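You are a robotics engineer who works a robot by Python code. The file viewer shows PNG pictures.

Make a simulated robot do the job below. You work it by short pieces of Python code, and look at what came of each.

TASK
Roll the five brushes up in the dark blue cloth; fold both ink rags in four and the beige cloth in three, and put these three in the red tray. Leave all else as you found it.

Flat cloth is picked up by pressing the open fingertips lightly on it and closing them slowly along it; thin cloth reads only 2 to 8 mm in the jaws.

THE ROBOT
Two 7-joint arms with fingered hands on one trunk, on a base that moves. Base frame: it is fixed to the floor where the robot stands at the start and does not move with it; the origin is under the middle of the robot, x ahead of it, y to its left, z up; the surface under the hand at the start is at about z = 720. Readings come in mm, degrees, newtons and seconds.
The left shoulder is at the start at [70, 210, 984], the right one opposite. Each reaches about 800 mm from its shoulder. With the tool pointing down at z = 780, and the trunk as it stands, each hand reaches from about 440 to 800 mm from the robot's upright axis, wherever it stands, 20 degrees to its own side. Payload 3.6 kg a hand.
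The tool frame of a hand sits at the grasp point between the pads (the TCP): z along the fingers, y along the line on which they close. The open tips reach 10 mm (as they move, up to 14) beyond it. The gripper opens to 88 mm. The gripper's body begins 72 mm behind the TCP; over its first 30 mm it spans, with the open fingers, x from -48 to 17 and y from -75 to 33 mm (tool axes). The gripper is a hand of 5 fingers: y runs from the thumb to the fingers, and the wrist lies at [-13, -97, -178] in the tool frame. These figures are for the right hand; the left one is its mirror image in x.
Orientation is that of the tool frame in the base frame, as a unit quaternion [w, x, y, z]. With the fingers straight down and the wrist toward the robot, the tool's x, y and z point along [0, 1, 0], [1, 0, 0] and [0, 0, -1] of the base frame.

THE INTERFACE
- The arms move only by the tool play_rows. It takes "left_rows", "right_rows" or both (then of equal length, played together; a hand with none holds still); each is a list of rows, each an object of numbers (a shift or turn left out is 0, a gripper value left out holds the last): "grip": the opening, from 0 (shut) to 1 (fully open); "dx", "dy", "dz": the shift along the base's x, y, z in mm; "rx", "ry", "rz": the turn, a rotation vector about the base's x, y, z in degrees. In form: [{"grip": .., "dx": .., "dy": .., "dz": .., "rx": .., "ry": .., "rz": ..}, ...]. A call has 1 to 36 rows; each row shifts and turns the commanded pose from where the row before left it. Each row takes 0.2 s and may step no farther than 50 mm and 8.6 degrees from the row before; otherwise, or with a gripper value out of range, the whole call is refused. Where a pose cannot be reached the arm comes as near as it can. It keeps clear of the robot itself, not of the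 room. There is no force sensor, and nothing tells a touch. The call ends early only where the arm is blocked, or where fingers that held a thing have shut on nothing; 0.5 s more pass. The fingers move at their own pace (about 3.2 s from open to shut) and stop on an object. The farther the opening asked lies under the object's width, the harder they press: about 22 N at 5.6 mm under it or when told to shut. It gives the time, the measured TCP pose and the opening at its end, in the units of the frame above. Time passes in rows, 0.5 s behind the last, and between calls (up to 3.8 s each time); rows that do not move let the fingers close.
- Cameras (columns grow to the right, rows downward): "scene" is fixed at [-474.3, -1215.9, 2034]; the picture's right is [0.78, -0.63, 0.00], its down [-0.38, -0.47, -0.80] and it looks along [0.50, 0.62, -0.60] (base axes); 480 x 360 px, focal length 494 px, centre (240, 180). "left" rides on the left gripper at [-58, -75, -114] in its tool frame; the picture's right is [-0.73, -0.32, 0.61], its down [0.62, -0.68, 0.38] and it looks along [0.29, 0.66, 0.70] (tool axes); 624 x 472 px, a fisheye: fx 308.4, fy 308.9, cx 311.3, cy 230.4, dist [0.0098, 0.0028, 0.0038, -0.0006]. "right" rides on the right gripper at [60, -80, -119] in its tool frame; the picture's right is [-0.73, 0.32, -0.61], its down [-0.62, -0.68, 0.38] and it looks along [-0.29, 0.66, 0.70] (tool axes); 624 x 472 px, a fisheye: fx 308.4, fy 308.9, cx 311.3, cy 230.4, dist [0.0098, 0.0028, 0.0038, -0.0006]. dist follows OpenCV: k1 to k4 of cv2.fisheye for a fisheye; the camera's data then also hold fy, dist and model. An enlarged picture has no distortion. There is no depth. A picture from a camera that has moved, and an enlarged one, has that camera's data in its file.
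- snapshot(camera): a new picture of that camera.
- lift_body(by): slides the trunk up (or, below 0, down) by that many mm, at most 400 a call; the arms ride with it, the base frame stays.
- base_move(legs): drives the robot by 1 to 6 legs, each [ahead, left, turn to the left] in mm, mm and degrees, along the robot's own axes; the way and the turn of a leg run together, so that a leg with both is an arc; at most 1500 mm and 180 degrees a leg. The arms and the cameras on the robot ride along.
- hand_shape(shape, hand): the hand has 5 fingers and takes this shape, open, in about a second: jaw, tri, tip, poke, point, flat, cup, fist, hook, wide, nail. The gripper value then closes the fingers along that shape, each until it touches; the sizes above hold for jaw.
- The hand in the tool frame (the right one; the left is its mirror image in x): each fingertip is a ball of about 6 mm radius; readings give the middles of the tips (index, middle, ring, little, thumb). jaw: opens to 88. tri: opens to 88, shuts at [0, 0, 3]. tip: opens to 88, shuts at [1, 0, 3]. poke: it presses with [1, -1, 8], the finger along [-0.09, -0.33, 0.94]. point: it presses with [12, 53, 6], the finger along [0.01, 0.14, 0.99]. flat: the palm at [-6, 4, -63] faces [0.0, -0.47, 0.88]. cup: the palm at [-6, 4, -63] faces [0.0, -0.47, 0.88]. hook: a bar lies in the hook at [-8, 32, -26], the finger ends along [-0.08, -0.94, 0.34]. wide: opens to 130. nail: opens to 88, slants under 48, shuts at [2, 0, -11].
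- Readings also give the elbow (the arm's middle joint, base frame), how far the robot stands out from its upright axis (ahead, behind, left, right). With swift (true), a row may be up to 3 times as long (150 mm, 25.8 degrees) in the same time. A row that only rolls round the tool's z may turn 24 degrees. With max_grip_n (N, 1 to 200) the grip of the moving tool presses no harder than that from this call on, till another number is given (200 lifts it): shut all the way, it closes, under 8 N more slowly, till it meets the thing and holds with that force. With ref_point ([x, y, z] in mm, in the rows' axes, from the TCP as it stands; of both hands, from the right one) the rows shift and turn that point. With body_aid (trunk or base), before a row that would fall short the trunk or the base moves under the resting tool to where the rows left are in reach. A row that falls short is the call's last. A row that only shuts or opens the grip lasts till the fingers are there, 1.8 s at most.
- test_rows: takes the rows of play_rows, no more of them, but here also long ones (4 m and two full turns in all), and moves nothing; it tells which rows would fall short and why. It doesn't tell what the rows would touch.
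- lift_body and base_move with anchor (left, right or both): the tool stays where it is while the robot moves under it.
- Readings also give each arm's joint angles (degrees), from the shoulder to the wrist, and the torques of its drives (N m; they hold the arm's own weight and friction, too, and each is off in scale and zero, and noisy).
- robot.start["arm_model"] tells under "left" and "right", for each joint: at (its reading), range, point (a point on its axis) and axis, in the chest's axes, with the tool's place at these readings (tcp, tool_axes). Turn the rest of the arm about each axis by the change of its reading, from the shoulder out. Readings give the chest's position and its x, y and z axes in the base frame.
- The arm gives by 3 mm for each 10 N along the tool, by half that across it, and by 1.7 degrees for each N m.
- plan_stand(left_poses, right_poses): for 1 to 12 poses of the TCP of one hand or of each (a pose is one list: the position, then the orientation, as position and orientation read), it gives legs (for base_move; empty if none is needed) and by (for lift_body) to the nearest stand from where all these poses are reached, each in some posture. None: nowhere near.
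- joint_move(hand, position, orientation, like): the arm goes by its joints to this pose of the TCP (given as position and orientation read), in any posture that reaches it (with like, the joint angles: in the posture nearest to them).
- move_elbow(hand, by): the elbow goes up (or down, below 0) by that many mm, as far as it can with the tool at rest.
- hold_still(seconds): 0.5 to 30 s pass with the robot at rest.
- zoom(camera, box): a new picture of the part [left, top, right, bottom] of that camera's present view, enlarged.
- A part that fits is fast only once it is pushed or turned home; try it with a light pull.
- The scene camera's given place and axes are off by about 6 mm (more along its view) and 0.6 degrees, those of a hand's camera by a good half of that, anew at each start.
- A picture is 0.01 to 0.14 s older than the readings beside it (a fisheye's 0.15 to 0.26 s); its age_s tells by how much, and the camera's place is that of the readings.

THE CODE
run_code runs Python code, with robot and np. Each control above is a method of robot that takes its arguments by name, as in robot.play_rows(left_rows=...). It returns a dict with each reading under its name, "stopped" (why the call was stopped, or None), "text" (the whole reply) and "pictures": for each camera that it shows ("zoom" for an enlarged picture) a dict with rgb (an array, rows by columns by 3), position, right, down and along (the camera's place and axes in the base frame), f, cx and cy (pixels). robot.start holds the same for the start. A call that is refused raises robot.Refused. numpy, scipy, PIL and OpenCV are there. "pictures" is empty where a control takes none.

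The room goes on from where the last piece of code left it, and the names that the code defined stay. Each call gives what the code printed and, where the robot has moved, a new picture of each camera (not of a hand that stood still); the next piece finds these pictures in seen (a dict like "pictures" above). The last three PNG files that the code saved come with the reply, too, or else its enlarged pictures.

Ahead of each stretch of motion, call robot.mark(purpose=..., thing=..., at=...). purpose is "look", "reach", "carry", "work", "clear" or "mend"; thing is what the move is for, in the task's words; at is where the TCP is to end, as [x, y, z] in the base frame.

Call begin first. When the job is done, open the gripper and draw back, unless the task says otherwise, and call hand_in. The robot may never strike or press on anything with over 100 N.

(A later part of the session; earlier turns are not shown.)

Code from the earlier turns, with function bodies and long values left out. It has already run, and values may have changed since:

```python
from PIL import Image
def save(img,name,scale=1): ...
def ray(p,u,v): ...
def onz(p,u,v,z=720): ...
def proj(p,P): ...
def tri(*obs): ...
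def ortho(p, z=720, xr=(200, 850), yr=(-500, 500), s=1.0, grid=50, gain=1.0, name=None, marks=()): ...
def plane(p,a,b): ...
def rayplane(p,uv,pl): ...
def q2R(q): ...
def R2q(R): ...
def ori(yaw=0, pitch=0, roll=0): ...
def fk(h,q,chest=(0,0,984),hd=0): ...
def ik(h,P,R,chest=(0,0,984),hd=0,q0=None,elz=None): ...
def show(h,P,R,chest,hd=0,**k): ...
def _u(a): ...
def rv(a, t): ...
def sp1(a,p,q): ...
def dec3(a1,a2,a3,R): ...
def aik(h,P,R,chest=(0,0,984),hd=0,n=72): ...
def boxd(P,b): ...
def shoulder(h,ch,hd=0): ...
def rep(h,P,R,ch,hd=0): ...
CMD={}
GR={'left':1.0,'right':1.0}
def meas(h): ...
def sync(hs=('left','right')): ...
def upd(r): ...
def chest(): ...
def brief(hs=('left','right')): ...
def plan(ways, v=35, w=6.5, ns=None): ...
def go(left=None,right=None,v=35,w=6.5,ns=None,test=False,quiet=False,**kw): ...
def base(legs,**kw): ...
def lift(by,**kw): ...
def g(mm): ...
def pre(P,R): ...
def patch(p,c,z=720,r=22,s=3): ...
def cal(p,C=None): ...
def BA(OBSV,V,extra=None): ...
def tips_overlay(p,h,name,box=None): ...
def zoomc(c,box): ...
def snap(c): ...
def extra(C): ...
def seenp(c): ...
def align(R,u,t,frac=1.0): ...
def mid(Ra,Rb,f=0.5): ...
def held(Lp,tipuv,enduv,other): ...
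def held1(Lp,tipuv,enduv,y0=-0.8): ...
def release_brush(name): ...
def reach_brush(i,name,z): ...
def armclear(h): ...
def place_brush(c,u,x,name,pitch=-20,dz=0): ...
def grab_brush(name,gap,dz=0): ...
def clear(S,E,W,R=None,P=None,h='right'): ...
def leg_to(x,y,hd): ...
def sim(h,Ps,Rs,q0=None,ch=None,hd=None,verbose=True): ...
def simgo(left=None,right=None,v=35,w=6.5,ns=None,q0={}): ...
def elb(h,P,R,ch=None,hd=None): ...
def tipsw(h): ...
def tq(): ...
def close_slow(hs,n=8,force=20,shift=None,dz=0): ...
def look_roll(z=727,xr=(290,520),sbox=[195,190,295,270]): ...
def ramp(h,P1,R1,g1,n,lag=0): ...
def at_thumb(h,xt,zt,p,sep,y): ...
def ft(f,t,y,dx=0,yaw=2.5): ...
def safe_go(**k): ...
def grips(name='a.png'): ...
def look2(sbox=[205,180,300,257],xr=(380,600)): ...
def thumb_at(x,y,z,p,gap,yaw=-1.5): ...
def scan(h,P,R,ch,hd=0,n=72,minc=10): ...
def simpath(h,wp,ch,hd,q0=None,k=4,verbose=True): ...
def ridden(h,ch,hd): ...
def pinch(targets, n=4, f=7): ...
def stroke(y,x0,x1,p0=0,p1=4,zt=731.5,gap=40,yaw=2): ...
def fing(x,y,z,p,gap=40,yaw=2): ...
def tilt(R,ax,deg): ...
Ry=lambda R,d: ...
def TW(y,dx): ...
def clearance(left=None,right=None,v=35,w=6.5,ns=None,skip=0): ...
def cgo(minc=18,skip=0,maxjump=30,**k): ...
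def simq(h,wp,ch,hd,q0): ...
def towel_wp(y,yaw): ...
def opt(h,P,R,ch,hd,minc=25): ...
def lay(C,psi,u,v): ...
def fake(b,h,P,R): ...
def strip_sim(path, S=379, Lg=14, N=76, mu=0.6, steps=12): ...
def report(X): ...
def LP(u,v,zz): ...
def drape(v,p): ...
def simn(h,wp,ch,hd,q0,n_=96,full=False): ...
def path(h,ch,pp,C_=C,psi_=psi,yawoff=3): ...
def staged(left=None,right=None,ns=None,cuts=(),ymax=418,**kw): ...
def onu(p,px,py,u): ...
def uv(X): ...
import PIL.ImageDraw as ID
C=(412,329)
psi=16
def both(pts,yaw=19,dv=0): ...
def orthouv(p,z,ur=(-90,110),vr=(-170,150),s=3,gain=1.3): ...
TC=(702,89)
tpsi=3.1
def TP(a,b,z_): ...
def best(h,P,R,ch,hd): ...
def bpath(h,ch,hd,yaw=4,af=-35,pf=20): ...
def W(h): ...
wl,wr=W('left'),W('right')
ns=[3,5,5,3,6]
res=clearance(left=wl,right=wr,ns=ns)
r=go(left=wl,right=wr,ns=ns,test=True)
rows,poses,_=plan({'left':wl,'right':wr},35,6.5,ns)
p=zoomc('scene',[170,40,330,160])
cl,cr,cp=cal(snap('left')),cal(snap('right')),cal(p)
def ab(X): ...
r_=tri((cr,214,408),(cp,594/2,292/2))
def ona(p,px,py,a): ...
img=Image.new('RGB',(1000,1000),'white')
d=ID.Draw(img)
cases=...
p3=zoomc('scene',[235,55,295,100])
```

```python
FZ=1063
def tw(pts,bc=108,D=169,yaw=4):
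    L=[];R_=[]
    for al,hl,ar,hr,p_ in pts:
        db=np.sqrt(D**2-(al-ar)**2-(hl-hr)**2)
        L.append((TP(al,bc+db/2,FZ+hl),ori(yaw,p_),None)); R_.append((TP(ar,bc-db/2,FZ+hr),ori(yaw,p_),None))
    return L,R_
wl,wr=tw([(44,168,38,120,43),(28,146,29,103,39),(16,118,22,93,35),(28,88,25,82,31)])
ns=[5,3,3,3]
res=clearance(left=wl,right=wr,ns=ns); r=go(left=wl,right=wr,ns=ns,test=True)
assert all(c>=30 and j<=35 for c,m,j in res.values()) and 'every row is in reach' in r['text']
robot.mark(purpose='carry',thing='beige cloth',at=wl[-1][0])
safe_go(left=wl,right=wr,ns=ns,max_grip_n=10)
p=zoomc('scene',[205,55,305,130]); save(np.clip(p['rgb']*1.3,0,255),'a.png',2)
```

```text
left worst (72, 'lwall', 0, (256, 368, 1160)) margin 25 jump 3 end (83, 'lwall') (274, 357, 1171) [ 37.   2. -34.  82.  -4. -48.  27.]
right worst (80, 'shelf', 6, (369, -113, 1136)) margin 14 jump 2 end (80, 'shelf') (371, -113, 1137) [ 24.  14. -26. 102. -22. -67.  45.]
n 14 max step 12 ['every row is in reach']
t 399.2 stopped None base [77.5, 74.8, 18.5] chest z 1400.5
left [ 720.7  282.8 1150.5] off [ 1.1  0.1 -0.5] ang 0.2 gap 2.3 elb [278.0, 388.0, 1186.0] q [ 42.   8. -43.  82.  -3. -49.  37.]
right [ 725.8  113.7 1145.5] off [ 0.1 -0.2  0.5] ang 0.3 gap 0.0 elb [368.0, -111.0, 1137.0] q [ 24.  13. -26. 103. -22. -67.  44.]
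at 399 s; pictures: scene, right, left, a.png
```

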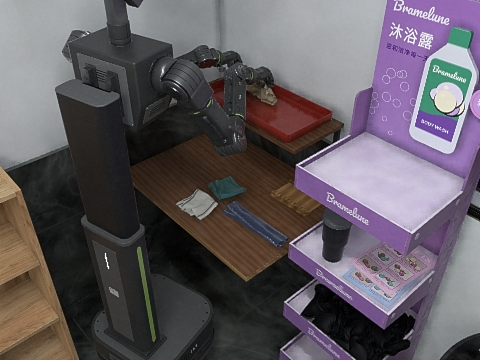

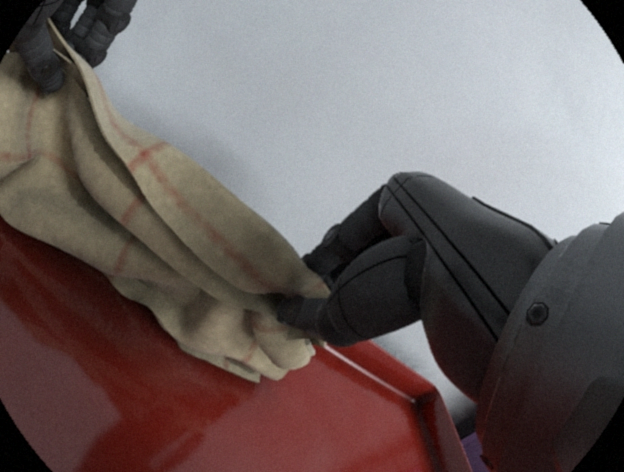

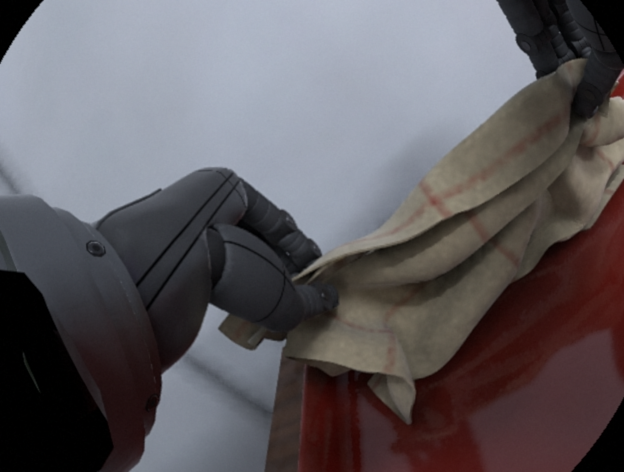

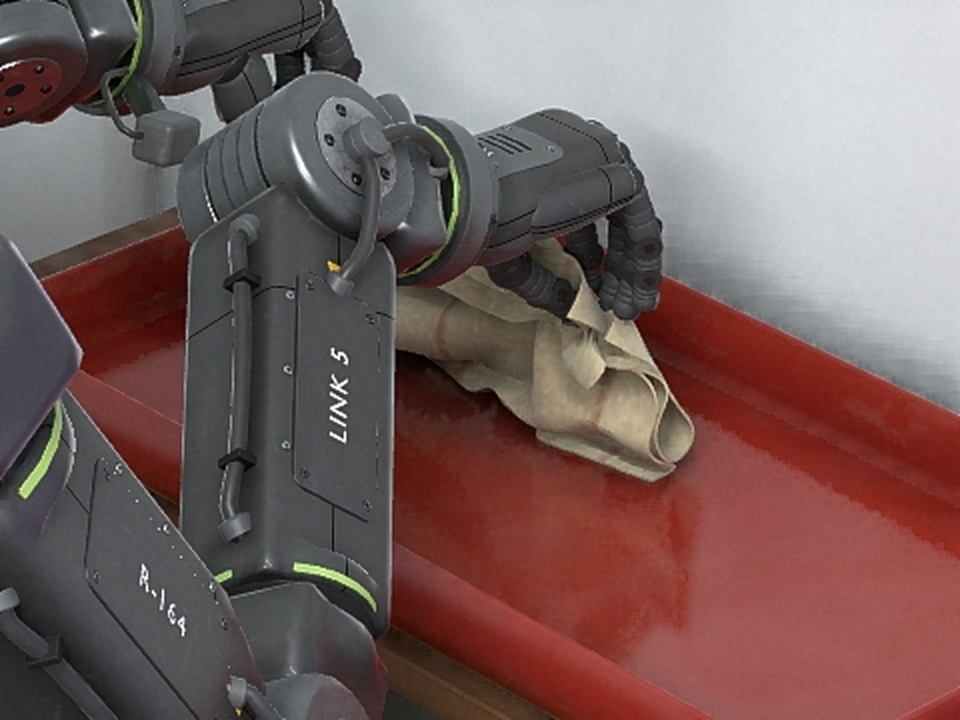

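```python
zl=cal(zoomc('left',[270,200,624,468])); zr=cal(zoomc('right',[0,150,354,418]))
save(np.clip(zl['rgb']*1.6,0,255),'a.png',1.5); save(np.clip(zr['rgb']*1.6,0,255),'b.png',1.5)
cl,cr=cal(snap('left')),cal(snap('right'))
for nm,c_,a,b in (('L corner',cl,410,423),('L2',cl,372,385),('L3',cl,435,372),('L4',cl,513,280),('R corner',cr,259,381),('R2',cr,185,350),('R3',cr,115,280)):
    print(nm,ab(onz(c_,a,b,1064)))
```

```text
L corner [ -11.3  199.9 1064. ]
L2 [  30.4  221.3 1064. ]
L3 [  13.1  176.3 1064. ]
L4 [  37.9  105.9 1064. ]
R corner [  37.6  -12.4 1064. ]
R2 [  26.2   44.  1064. ]
R3 [  38.2  103.6 1064. ]
at 399 s; pictures: a.png, b.png
```

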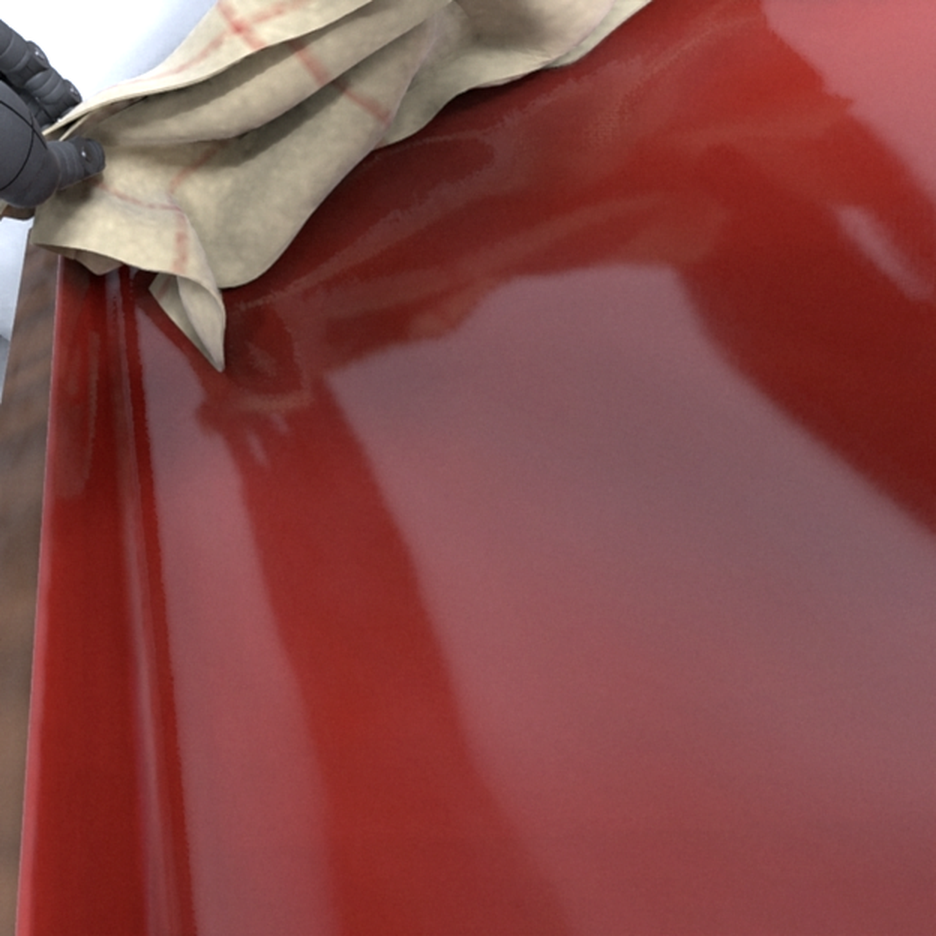

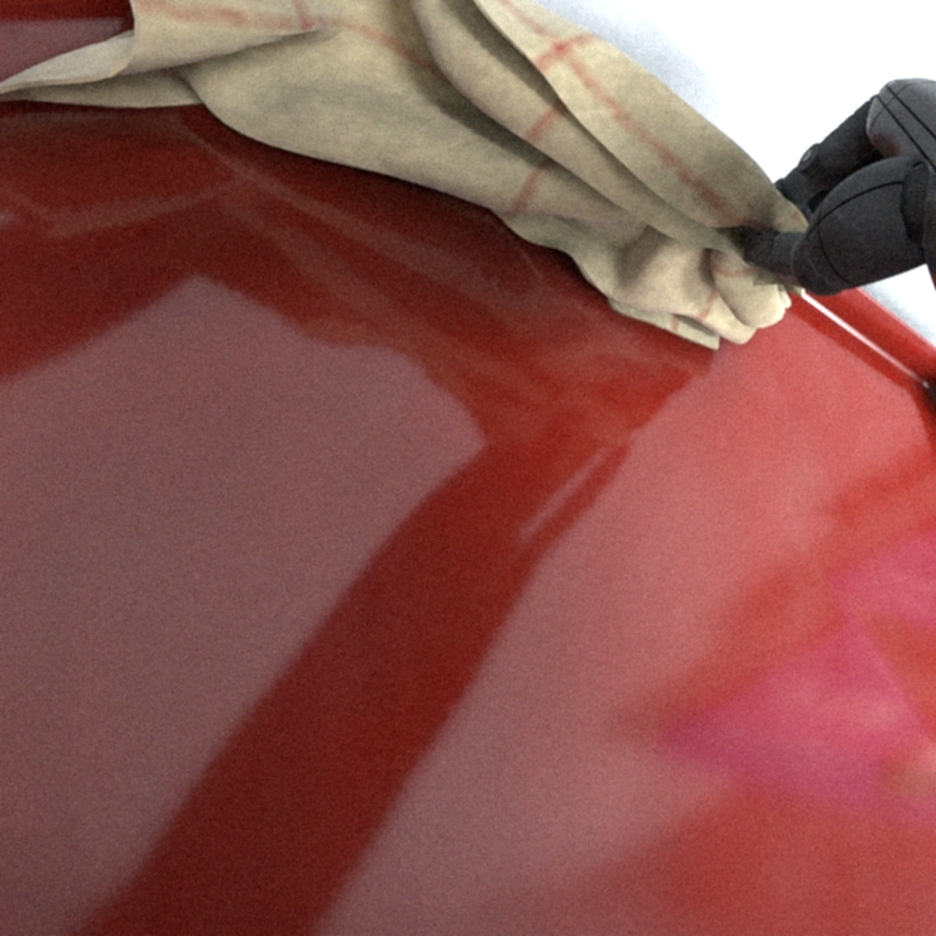

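```python
wl,wr=tw([(25,92,13,102,32),(18,90,-5,99,32),(22,82,14,81,30),(-10,54,-16,53,25)])
ns=[2,2,3,4]
res=clearance(left=wl,right=wr,ns=ns); r=go(left=wl,right=wr,ns=ns,test=True)
assert all(c>=30 and j<=35 for c,m,j in res.values()) and 'every row is in reach' in r['text']
robot.mark(purpose='carry',thing='beige cloth',at=wl[-1][0])
safe_go(left=wl,right=wr,ns=ns,max_grip_n=10)
p=zoomc('scene',[205,55,305,130]); save(np.clip(p['rgb']*1.3,0,255),'a.png',2)
```

```text
left worst (44, 'lwall', 11, (257, 396, 1171)) margin 26 jump 2 end (44, 'lwall') (257, 396, 1171) [ 37.  11. -44.  88.   0. -55.  37.]
right worst (70, 'shelf', 11, (349, -120, 1126)) margin 9 jump 3 end (70, 'shelf') (349, -120, 1126) [ 20.  14. -27. 107. -20. -72.  44.]
n 11 max step 15 ['every row is in reach']
t 401.9 stopped None base [77.5, 74.8, 18.5] chest z 1399.9
left [ 682.1  281.4 1117.2] off [0.5 0.8 0.2] ang 0.5 gap 2.3 elb [255.0, 395.0, 1169.0] q [ 37.  11. -44.  89.  -0. -55.  36.]
right [ 684.1  111.5 1116.4] off [-0.6 -0.2  0.4] ang 0.4 gap 0.0 elb [345.0, -119.0, 1124.0] q [ 20.  13. -27. 108. -20. -73.  44.]
at 402 s; pictures: scene, right, left, a.png
```

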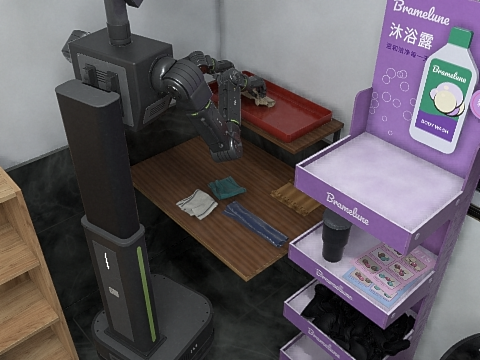

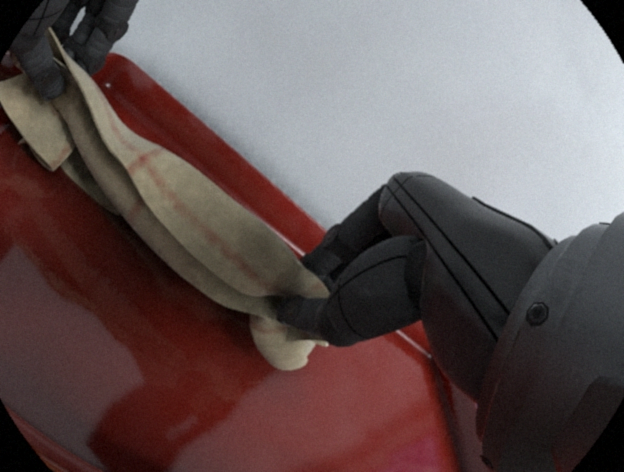

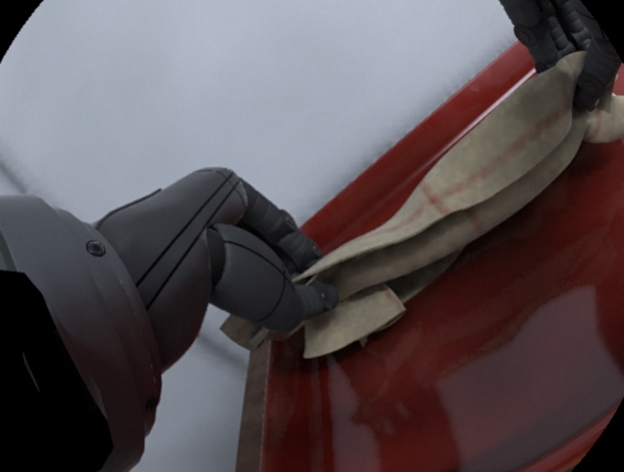

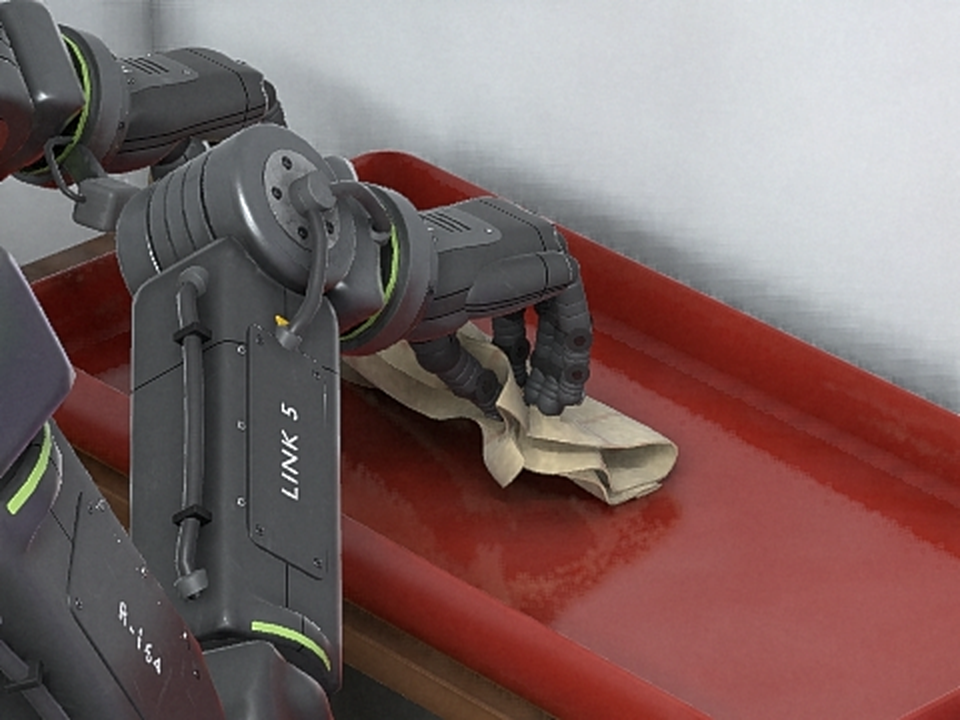

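```python
wl,wr=tw([(-50,42,-54,42,23),(-40,19,-43,19,22)])
ns=[4,3]
res=clearance(left=wl,right=wr,ns=ns); r=go(left=wl,right=wr,ns=ns,test=True)
assert all(c>=25 and j<=35 for c,m,j in res.values()) and 'every row is in reach' in r['text']
robot.mark(purpose='carry',thing='beige cloth',at=wl[-1][0])
safe_go(left=wl,right=wr,ns=ns,max_grip_n=10)
p=zoomc('scene',[205,65,285,125]); save(np.clip(p['rgb']*1.3,0,255),'a.png',2)
```

```text
left worst (36, 'lwall', 3, (231, 404, 1156)) margin 22 jump 4 end (46, 'lwall') (231, 394, 1152) [ 31.  12. -43.  92.  -1. -56.  36.]
right worst (50, 'shelf', 7, (310, -109, 1109)) margin 6 jump 3 end (50, 'shelf') (310, -109, 1109) [ 12.   9. -24. 109. -24. -70.  41.]
n 7 max step 16 ['every row is in reach']
t 404.0 stopped None base [77.5, 74.8, 18.5] chest z 1400.0
left [ 651.8  279.9 1082.1] off [0.2 0.9 0.1] ang 0.3 gap 2.3 elb [231.0, 401.0, 1155.0] q [ 32.  13. -45.  92.  -1. -56.  38.]
right [ 657.   110.  1082.8] off [-0.8 -0.2  0.8] ang 0.2 gap 0.0 elb [319.0, -123.0, 1113.0] q [ 14.  12. -27. 109. -22. -72.  44.]
at 404 s; pictures: scene, right, left, a.png
```

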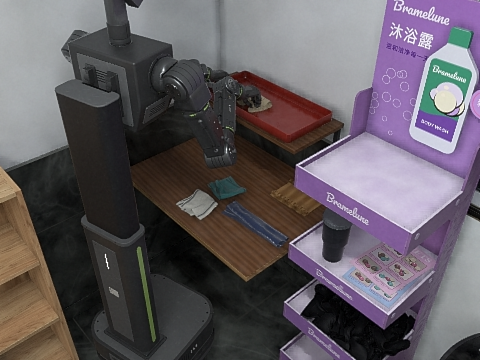

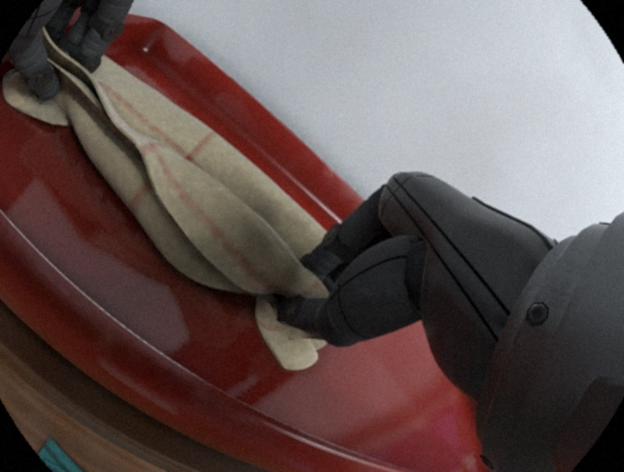

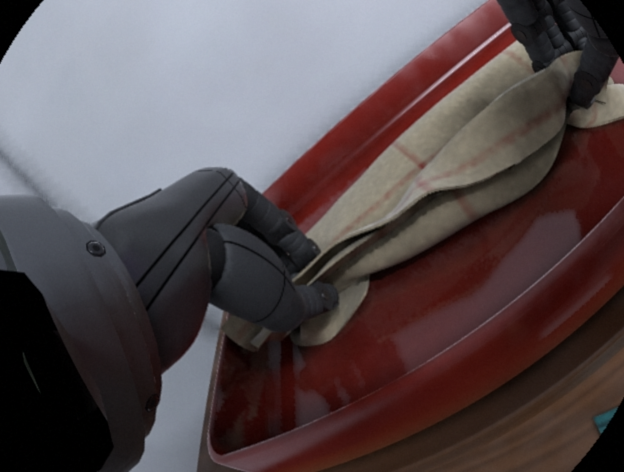

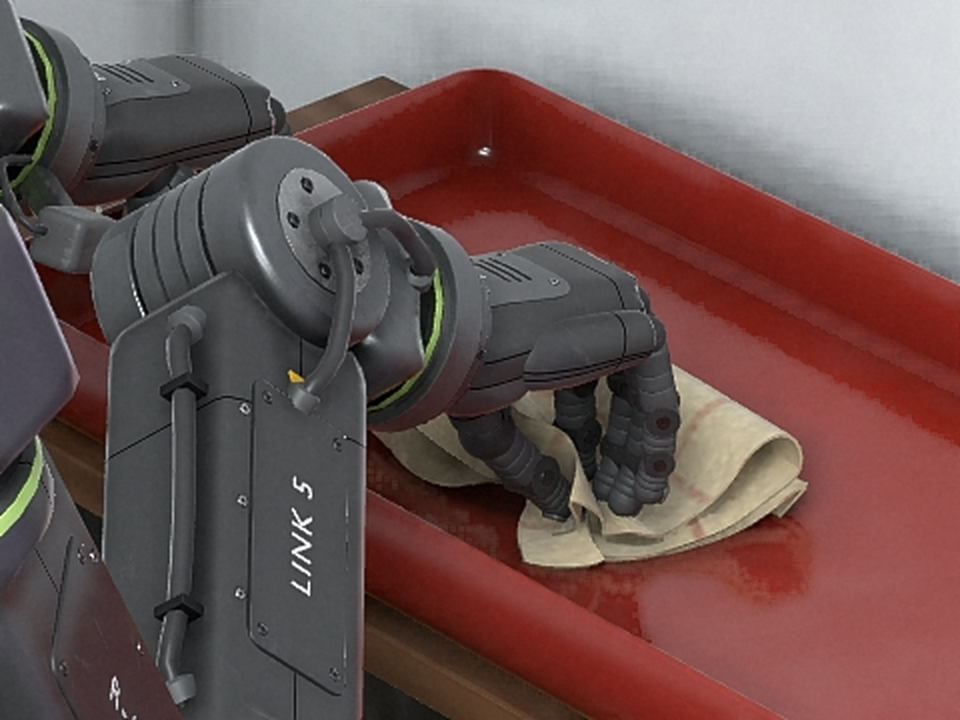

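```python
robot.mark(purpose='clear',thing='beige cloth',at=TP(-54,192,FZ+19))
r=robot.play_rows(left_rows=[dict(grip=g(27))],right_rows=[dict(grip=g(27))]); upd(r); GR['left']=GR['right']=g(27); brief()
print([ab(t) for t in tipsw('left')[[0,1,4]]],[ab(t) for t in tipsw('right')[[0,1,4]]])
p=zoomc('scene',[205,65,285,125]); save(np.clip(p['rgb']*1.3,0,255),'a.png',2)
```

```text
t 405.3 stopped None base [77.5, 74.8, 18.5] chest z 1400.0
left [ 652.   280.  1082.3] off [0.4 1.  0.3] ang 0.4 gap 28.3 elb [232.0, 401.0, 1155.1] q [ 32.  13. -45.  92.  -1. -56.  38.]
right [ 657.1  109.8 1082.9] off [-0.7 -0.4  0.9] ang 0.2 gap 28.1 elb [319.0, -123.0, 1113.0] q [ 14.  12. -27. 109. -22. -72.  44.]
[array([ -19.6,  187.9, 1087.2]), array([ -19.9,  202.4, 1087. ]), array([ -55.7,  193.2, 1072.7])] [array([ -23.7,   28.8, 1087.9]), array([ -24.9,   13. , 1087.2]), array([ -61.2,   23.2, 1073.3])]
at 405 s; pictures: scene, right, left, a.png
```

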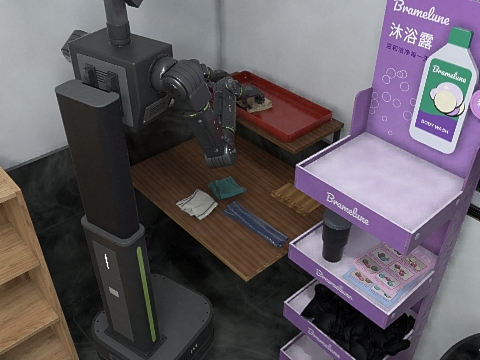

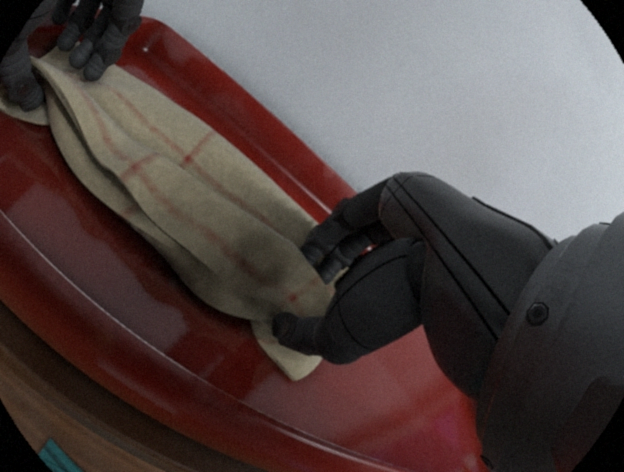

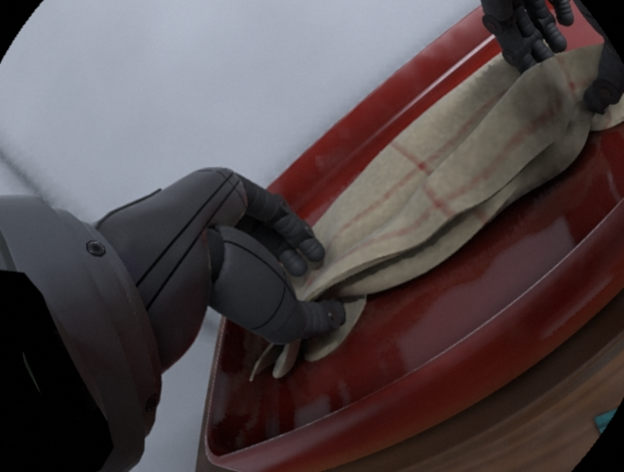

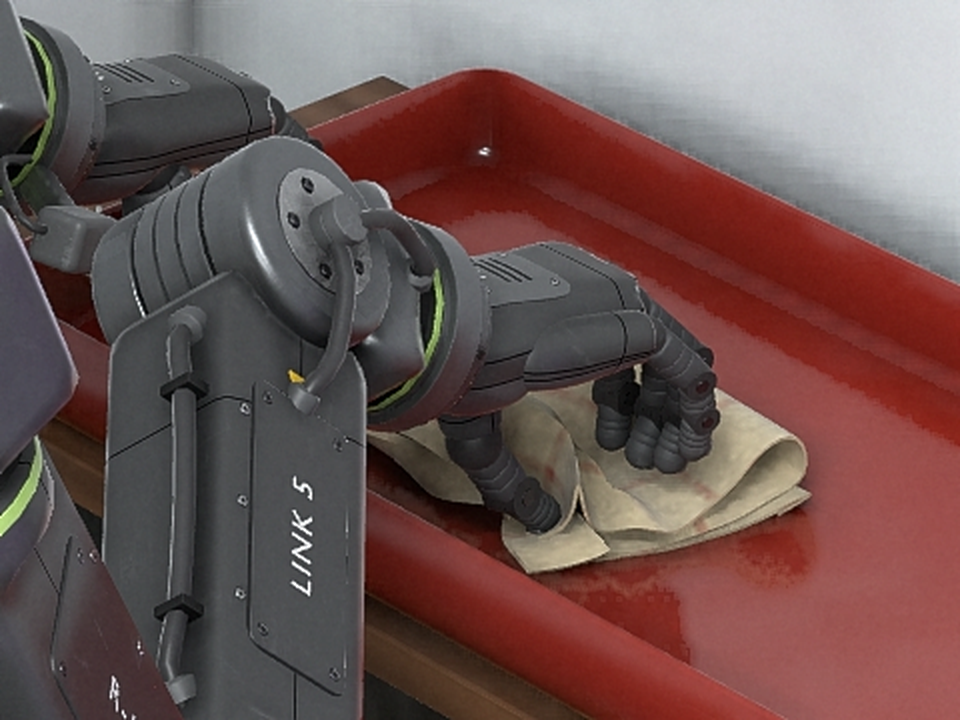

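```python
cp=cal(p)
def onb(p,px,py,b):
    o,d=ray(p,px,py); n=np.array([-np.sin(np.radians(tpsi)),np.cos(np.radians(tpsi)),0]); t=((np.array(TP(0,b,0))-o)@n)/(d@n); return ab(o+t*d)
for nm,a,b in (('tip',543,516),('back1',488,497),('back2',462,468),('back3',443,436),('back4',436,418)):
    print(nm,onb(cp,a/2,b/2,23))
for nm,a,b in (('flap',530,571),('far',811,493),('f2top',803,445),('ridge',578,440)):
    print(nm,onb(cp,a/2,b/2,-14),ab(onz(cp,a/2,b/2,1063)))
cl,cr=cal(snap('left')),cal(snap('right'))
for nm,a,b in (('cross',(426,166),(189,160)),('f2',(392,146),(214,130)),('hemstripe',(438,204),(131,169)),('hemedge',(448,215),(119,178)),('f1',(483,220),(128,217))):
    r_=tri((cl,*a),(cr,*b)); print(nm,r_[1], ab(r_[0]))
```

```text
tip [ -58.    23.  1069.3]
back1 [ -82.9   23.  1085.4]
back2 [ -94.5   23.  1100.3]
back3 [-102.9   23.  1114.9]
back4 [-106.    23.  1122.5]
flap [ -98.1  -14.  1079.4] [ -78.4    7.1 1063. ]
far [  30.3  -14.  1061. ] [  27.7  -16.5 1063. ]
f2top [  25.3  -14.  1080.9] [  49.2    9.  1063. ]
ridge [ -78.2  -14.  1119.7] [  -5.8   61.9 1063. ]
cross [0.0, 0.0] [  -8.   109.9 1079.2]
f2 [0.7, 0.7] [  27.8  115.2 1087.2]
hemstripe [2.0, 2.0] [ -52.2  121.  1083.9]
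hemedge [1.9, 1.9] [ -60.3  121.  1082.3]
f1 [1.2, 1.2] [ -59.9  109.  1067.9]
at 405 s; pictures: none, as the robot has not moved
```

```python
wl,wr=tw([(-40,15.5,-43,14.5,22),(-56,15.5,-58,14.5,22)])
robot.mark(purpose='work',thing='beige cloth',at=wl[-1][0])
cgo(left=wl,right=wr,ns=[2,4],minc=25)
print([ab(t) for t in tipsw('left')[[0,1,4]]],[ab(t) for t in tipsw('right')[[0,1,4]]])
wl,wr=tw([(-54,40,-55,40,25),(-62,95,-62,95,32)])
robot.mark(purpose='clear',thing='beige cloth',at=wl[-1][0])
cgo(left=wl,right=wr,ns=[2,3],minc=25)
p=zoomc('scene',[205,65,285,125]); save(np.clip(p['rgb']*1.3,0,255),'a.png',2)
```

```text
left worst (36, 'lwall', 6, (220, 404, 1149)) margin 24 jump 2 end (36, 'lwall') (220, 404, 1149) [ 30.  14. -45.  95.  -2. -57.  38.]
right worst (46, 'shelf', 2, (319, -122, 1113)) margin 9 jump 1 end (55, 'shelf') (312, -128, 1110) [ 12.  13. -28. 111. -24. -72.  46.]
t 407.0 stopped None base [77.6, 74.8, 18.5] chest z 1400.2
left [ 636.2  278.5 1081.7] off [0.5 0.3 3.2] ang 0.4 gap 28.3 elb [220.0, 404.0, 1150.0] q [ 30.  15. -45.  96.  -2. -57.  38.]
right [ 642.4  108.9 1081.3] off [-0.4 -0.4  3.8] ang 0.4 gap 28.1 elb [308.0, -125.0, 1110.0] q [ 12.  12. -28. 112. -24. -72.  45.]
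[array([ -35.4,  187.3, 1086.6]), array([ -35.8,  201.8, 1086.4]), array([ -71.5,  192.6, 1072.1])] [array([ -38.4,   28.6, 1086.3]), array([ -39.7,   12.8, 1085.7]), array([ -73.7,   23. , 1071.7])]
left worst (29, 'lwall', 5, (215, 411, 1150)) margin 22 jump 3 end (29, 'lwall') (215, 411, 1150) [ 29.  16. -42. 107.  -6. -59.  39.]
right worst (55, 'shelf', 0, (308, -124, 1109)) margin 8 jump 3 end (112, 'shelf') (304, -109, 1107) [ 11.   9. -26. 121. -30. -73.  39.]
t 408.7 stopped None base [77.5, 74.8, 18.5] chest z 1400.4
left [ 629.7  278.1 1158.2] off [0.  0.2 0.2] ang 0.2 gap 28.3 elb [215.0, 415.0, 1152.0] q [ 30.  17. -43. 108.  -6. -60.  40.]
right [ 638.4  108.7 1158.9] off [-0.4 -0.4  0.9] ang 0.1 gap 27.8 elb [317.0, -125.0, 1113.0] q [ 14.  13. -29. 121. -29. -76.  43.]
at 409 s; pictures: scene, right, left, a.png
```

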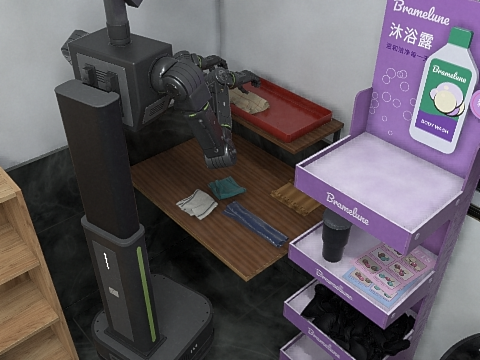

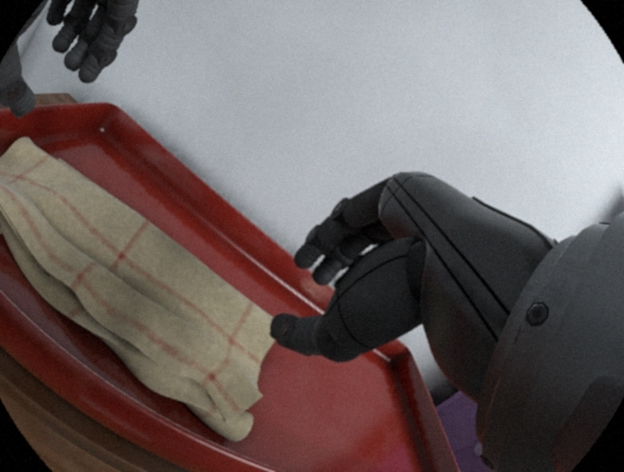

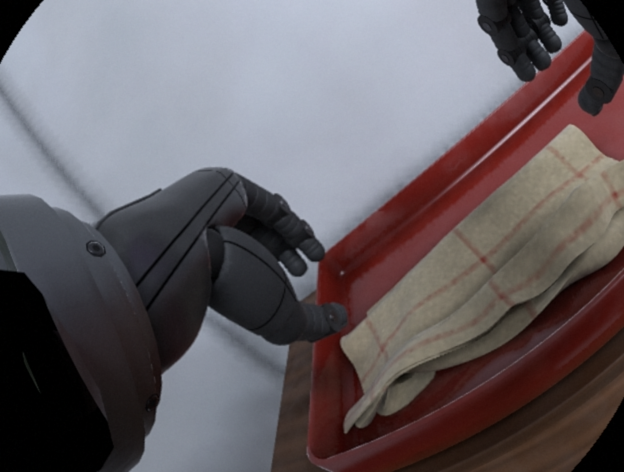

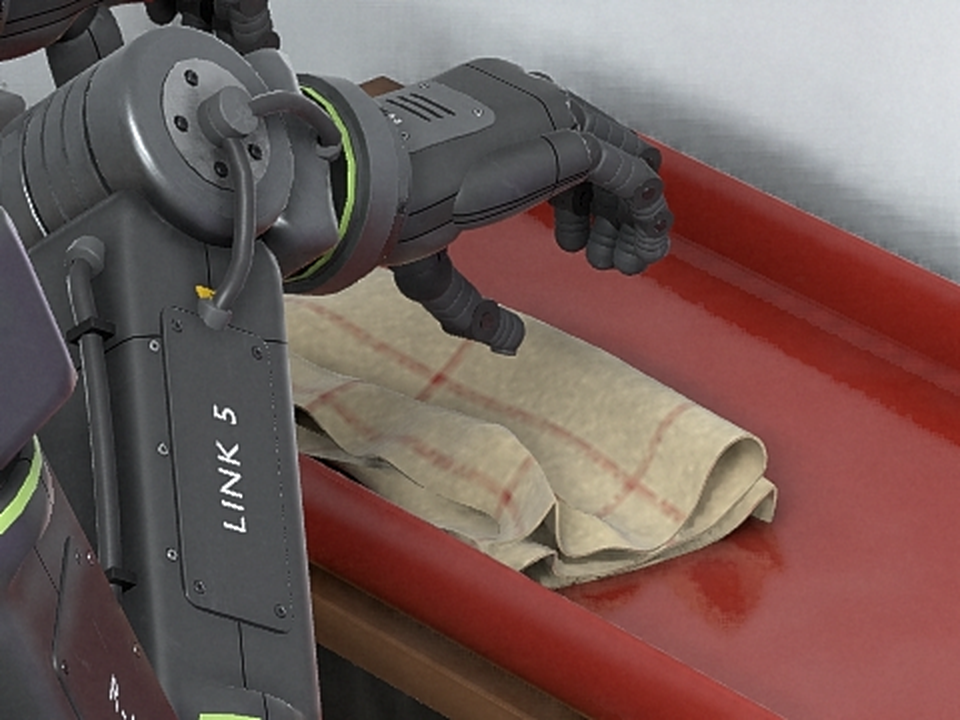

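```python
cl,cr,cp=cal(snap('left')),cal(snap('right')),cal(p)
def orthoab(p,z,ur=(-130,130),vr=(-40,270),s=3,gain=1.3):
    global C,psi
    C0,p0=C,psi; C,psi=TC,tpsi
    try: return orthouv(p,z,ur,vr,s,gain)
    finally: C,psi=C0,p0
save(orthoab(cl,1075,ur=(-130,80),gain=1.6),'a.png'); save(orthoab(cr,1075,ur=(-130,80),gain=1.6),'b.png')
for nm,a,b in (('cross',(483,260),(122,258)),('f2',(455,229),(148,220)),('hemstripe',(502,294),(78,281)),('hemedge',(513,305),(70,289)),('f1',(531,318),(73,318)),('Rcross',(582,177),(232,339)),('Rhem',(616,195),(212,377)),('Lcross',(385,348),(19,177))):
    r_=tri((cl,*a),(cr,*b)); print(nm,r_[1], ab(r_[0]))
zl=cal(zoomc('left',[310,150,624,460])); save(np.clip(zl['rgb']*1.6,0,255),'c.png',1.5)
```

```text
cross [1.4, 1.4] [ -18.   112.  1071.6]
f2 [0.2, 0.2] [   4.8  114.7 1094.6]
hemstripe [3.0, 3.0] [ -71.4  118.  1085. ]
hemedge [1.6, 1.6] [ -81.3  117.2 1085. ]
f1 [1.4, 1.4] [ -74.7  110.6 1056.9]
Rcross [0.9, 0.9] [ -24.8   14.6 1075.9]
Rhem [1.0, 1.0] [ -70.9   24.1 1083.2]
Lcross [0.6, 0.6] [ -44.   201.  1081.1]
at 409 s; pictures: a.png, b.png, c.png
```

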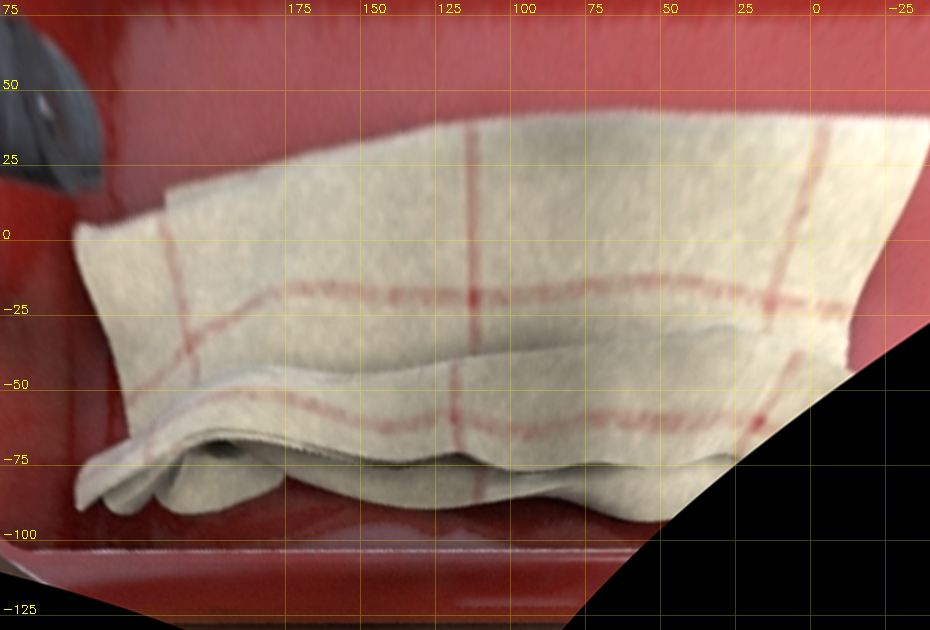

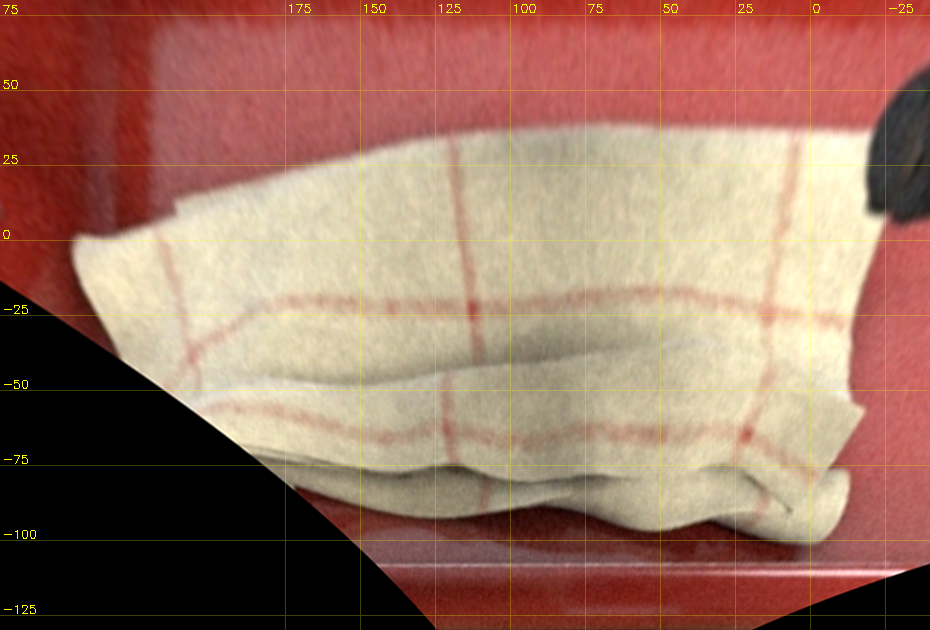

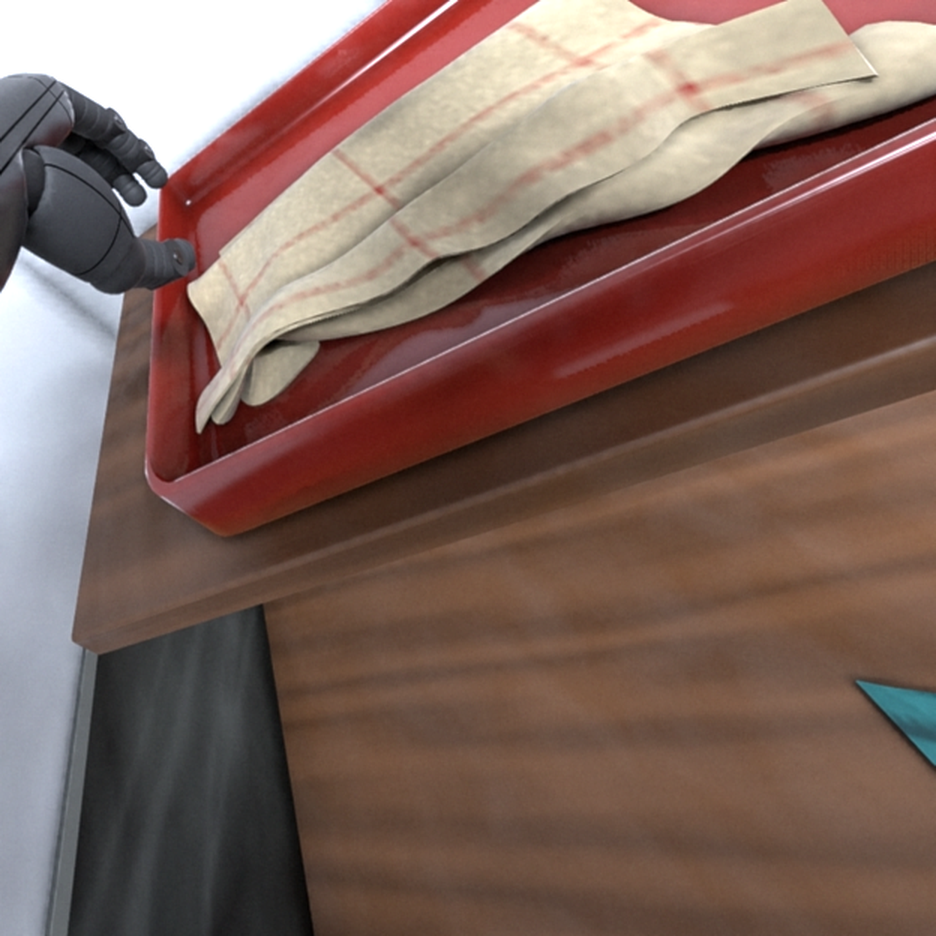

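```python
for nm,a,b in (('top',742,437),('nose',767,462),('slope',705,480),('valley',668,545),('l1 edge',776,488),('l1 tip',774,521)):
    print(nm,onb(cp,a/2,b/2,-14))
for nm,a,b in (('R stripe top',690,403),('R stripe',660,440),('Rcross',630,484)): print(nm,[onb(cp,a/2,b/2,bb) for bb in (11,14,17)])
for nm,a,b in (('M stripe top',475,340),('Mcross',437,381)): print(nm,[onb(cp,a/2,b/2,bb) for bb in (110,113)])
print('R top',[(r_[1],ab(r_[0])) for r_ in [tri((cr,253,302),(cp,690/2,403/2)),tri((cr,232,339),(cp,630/2,484/2))]])
zl=cal(zoomc('left',[320,280,450,410])); zr=cal(zoomc('right',[0,110,130,240]))
save(np.hstack([np.clip(zl['rgb']*1.6,0,255),np.clip(zr['rgb']*1.6,0,255)]),'a.png',1.0); print(zl['rgb'].shape)
```

```text
top [  -3.7  -14.  1094.2]
nose [   8.6  -14.  1080.5]
slope [ -20.1  -14.  1084.2]
valley [ -36.1  -14.  1065.9]
l1 edge [  13.4  -14.  1069.1]
l1 tip [  13.2  -14.  1056.7]
R stripe top [array([  -3.5,   11. , 1096.6]), array([  -0.5,   14. , 1094.4]), array([   2.5,   17. , 1092.1])]
R stripe [array([ -16.8,   11. , 1087.6]), array([ -13.9,   14. , 1085.4]), array([ -10.9,   17. , 1083.1])]
Rcross [array([ -30.1,   11. , 1076. ]), array([ -27.2,   14. , 1073.7]), array([ -24.2,   17. , 1071.4])]
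M stripe top [array([  -9.7,  110. , 1083.2]), array([  -6.9,  113. , 1081.1])]
Mcross [array([ -27.1,  110. , 1073.7]), array([ -24.4,  113. , 1071.5])]
R top [([1.8, 1.8], array([   1. ,   14.7, 1095.5])), ([2.0, 2.0], array([ -25.3,   14.5, 1074.8]))]
(624, 624, 3)
at 409 s; pictures: a.png
```

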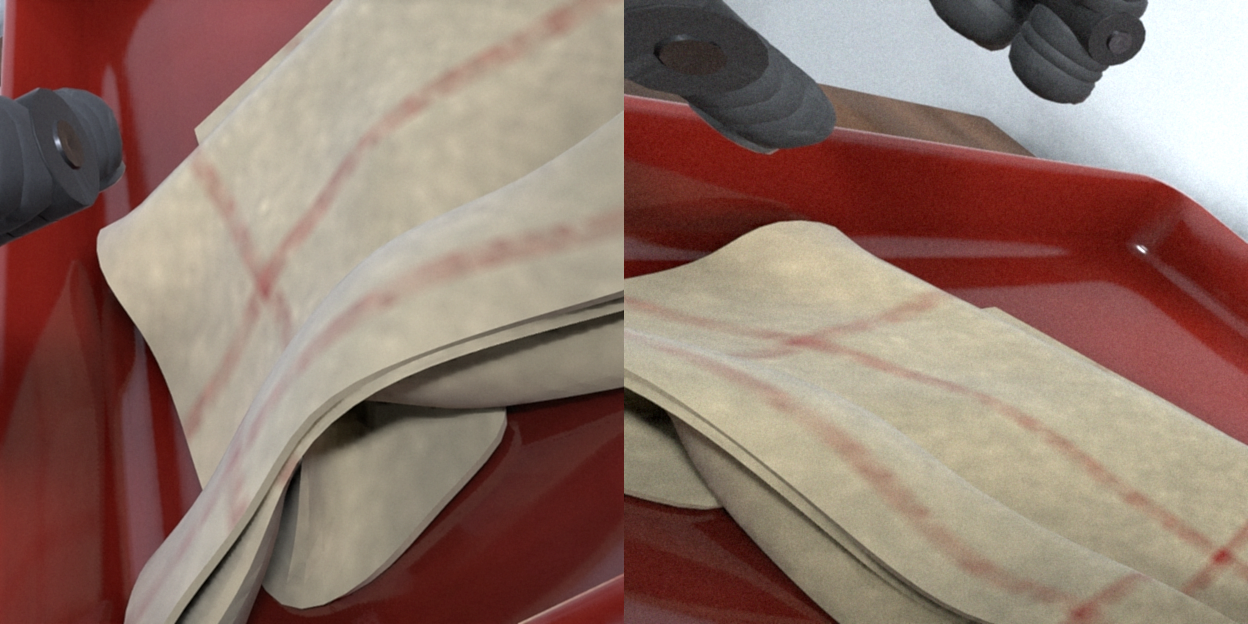

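```python
for nm,a,b in (('Lcross',(266,287),(795-624,343)),('Ltop',(199,160),(940-624,297)),('l1corner',(196,131),(990-624,308)),('Lend',(99,236),(815-624,222)),('belly',(503,412),(722-624,508))):
    r_=tri((zl,*a),(zr,*b)); print(nm,r_[1], ab(r_[0]))
print('l1corner on floor',ab(onz(zl,196,131,1065)),ab(onz(zr,990-624,308,1065)))
for z_ in (1072,1080,1088): print(z_,[ab(onz(zl,*q,z_)) for q in ((240,98),(290,50))])
```

```text
Lcross [1.3, 1.3] [ -41.4  204.4 1077.7]
Ltop [0.8, 0.8] [  -5.8  210.7 1081.8]
l1corner [1.0, 1.0] [  22.   217.6 1068.4]
Lend [1.1, 1.1] [ -10.6  236.5 1083.1]
belly [1.3, 1.3] [ -72.1  178.4 1064.3]
l1corner on floor [  28.6  220.1 1065. ] [  25.1  219.9 1065. ]
1072 [array([  19.4,  203.3, 1072. ]), array([  23.7,  188.3, 1072. ])]
1080 [array([   7.8,  199.4, 1080. ]), array([  11.8,  185.2, 1080. ])]
1088 [array([  -3.8,  195.5, 1088. ]), array([  -0. ,  182.1, 1088. ])]
at 409 s; pictures: none, as the robot has not moved
```

```python
wl=[(TP(-8,188,FZ+52),ori(4,21),g(28)),(TP(1,188,FZ+19),ori(4,16),None)]
wr=[(TP(-10,26,FZ+55),ori(4,25),g(28)),(TP(-1,26,FZ+21),ori(4,20),None)]
ns=[4,3]
res=clearance(left=wl,right=wr,ns=ns); r=go(left=wl,right=wr,ns=ns,test=True)
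assert all(c>=20 and j<=35 for c,m,j in res.values()) and 'every row is in reach' in r['text']
robot.mark(purpose='mend',thing='beige cloth',at=wl[-1][0])
safe_go(left=wl,right=wr,ns=ns)
print([ab(t) for t in tipsw('left')[[0,1,4]]],[ab(t) for t in tipsw('right')[[0,1,4]]])
p=zoomc('scene',[215,65,295,125]); save(np.clip(p['rgb']*1.3,0,255),'a.png',2)
```

```text
left worst (24, 'lwall', 0, (217, 416, 1153)) margin 22 jump 6 end (53, 'shelf') (279, 381, 1184) [ 41.   7. -45.  77.   6. -56.  33.]
right worst (47, 'shelf', 7, (339, -88, 1121)) margin 8 jump 4 end (47, 'shelf') (339, -88, 1121) [ 19.   7. -20. 100. -20. -68.  37.]
n 7 max step 21 ['every row is in reach']
t 410.7 stopped None base [77.5, 74.8, 18.5] chest z 1400.4
left [ 693.   277.4 1082.5] off [0.2 0.6 0.5] ang 0.3 gap 28.3 elb [277.0, 382.0, 1183.0] q [ 41.   7. -45.  78.   6. -57.  33.]
right [ 698.9  114.6 1084.6] off [-0.7 -0.3  0.6] ang 0.5 gap 28.3 elb [348.0, -104.0, 1126.0] q [ 20.  11. -24. 100. -18. -70.  42.]
[array([  21.6,  183.1, 1085.2]), array([  21.3,  197.6, 1085. ]), array([ -16.8,  188.3, 1075.4])] [array([  18.5,   31.3, 1088.9]), array([  17.2,   15.5, 1088.2]), array([ -20.6,   26.1, 1074. ])]
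at 411 s; pictures: scene, right, left, a.png
```

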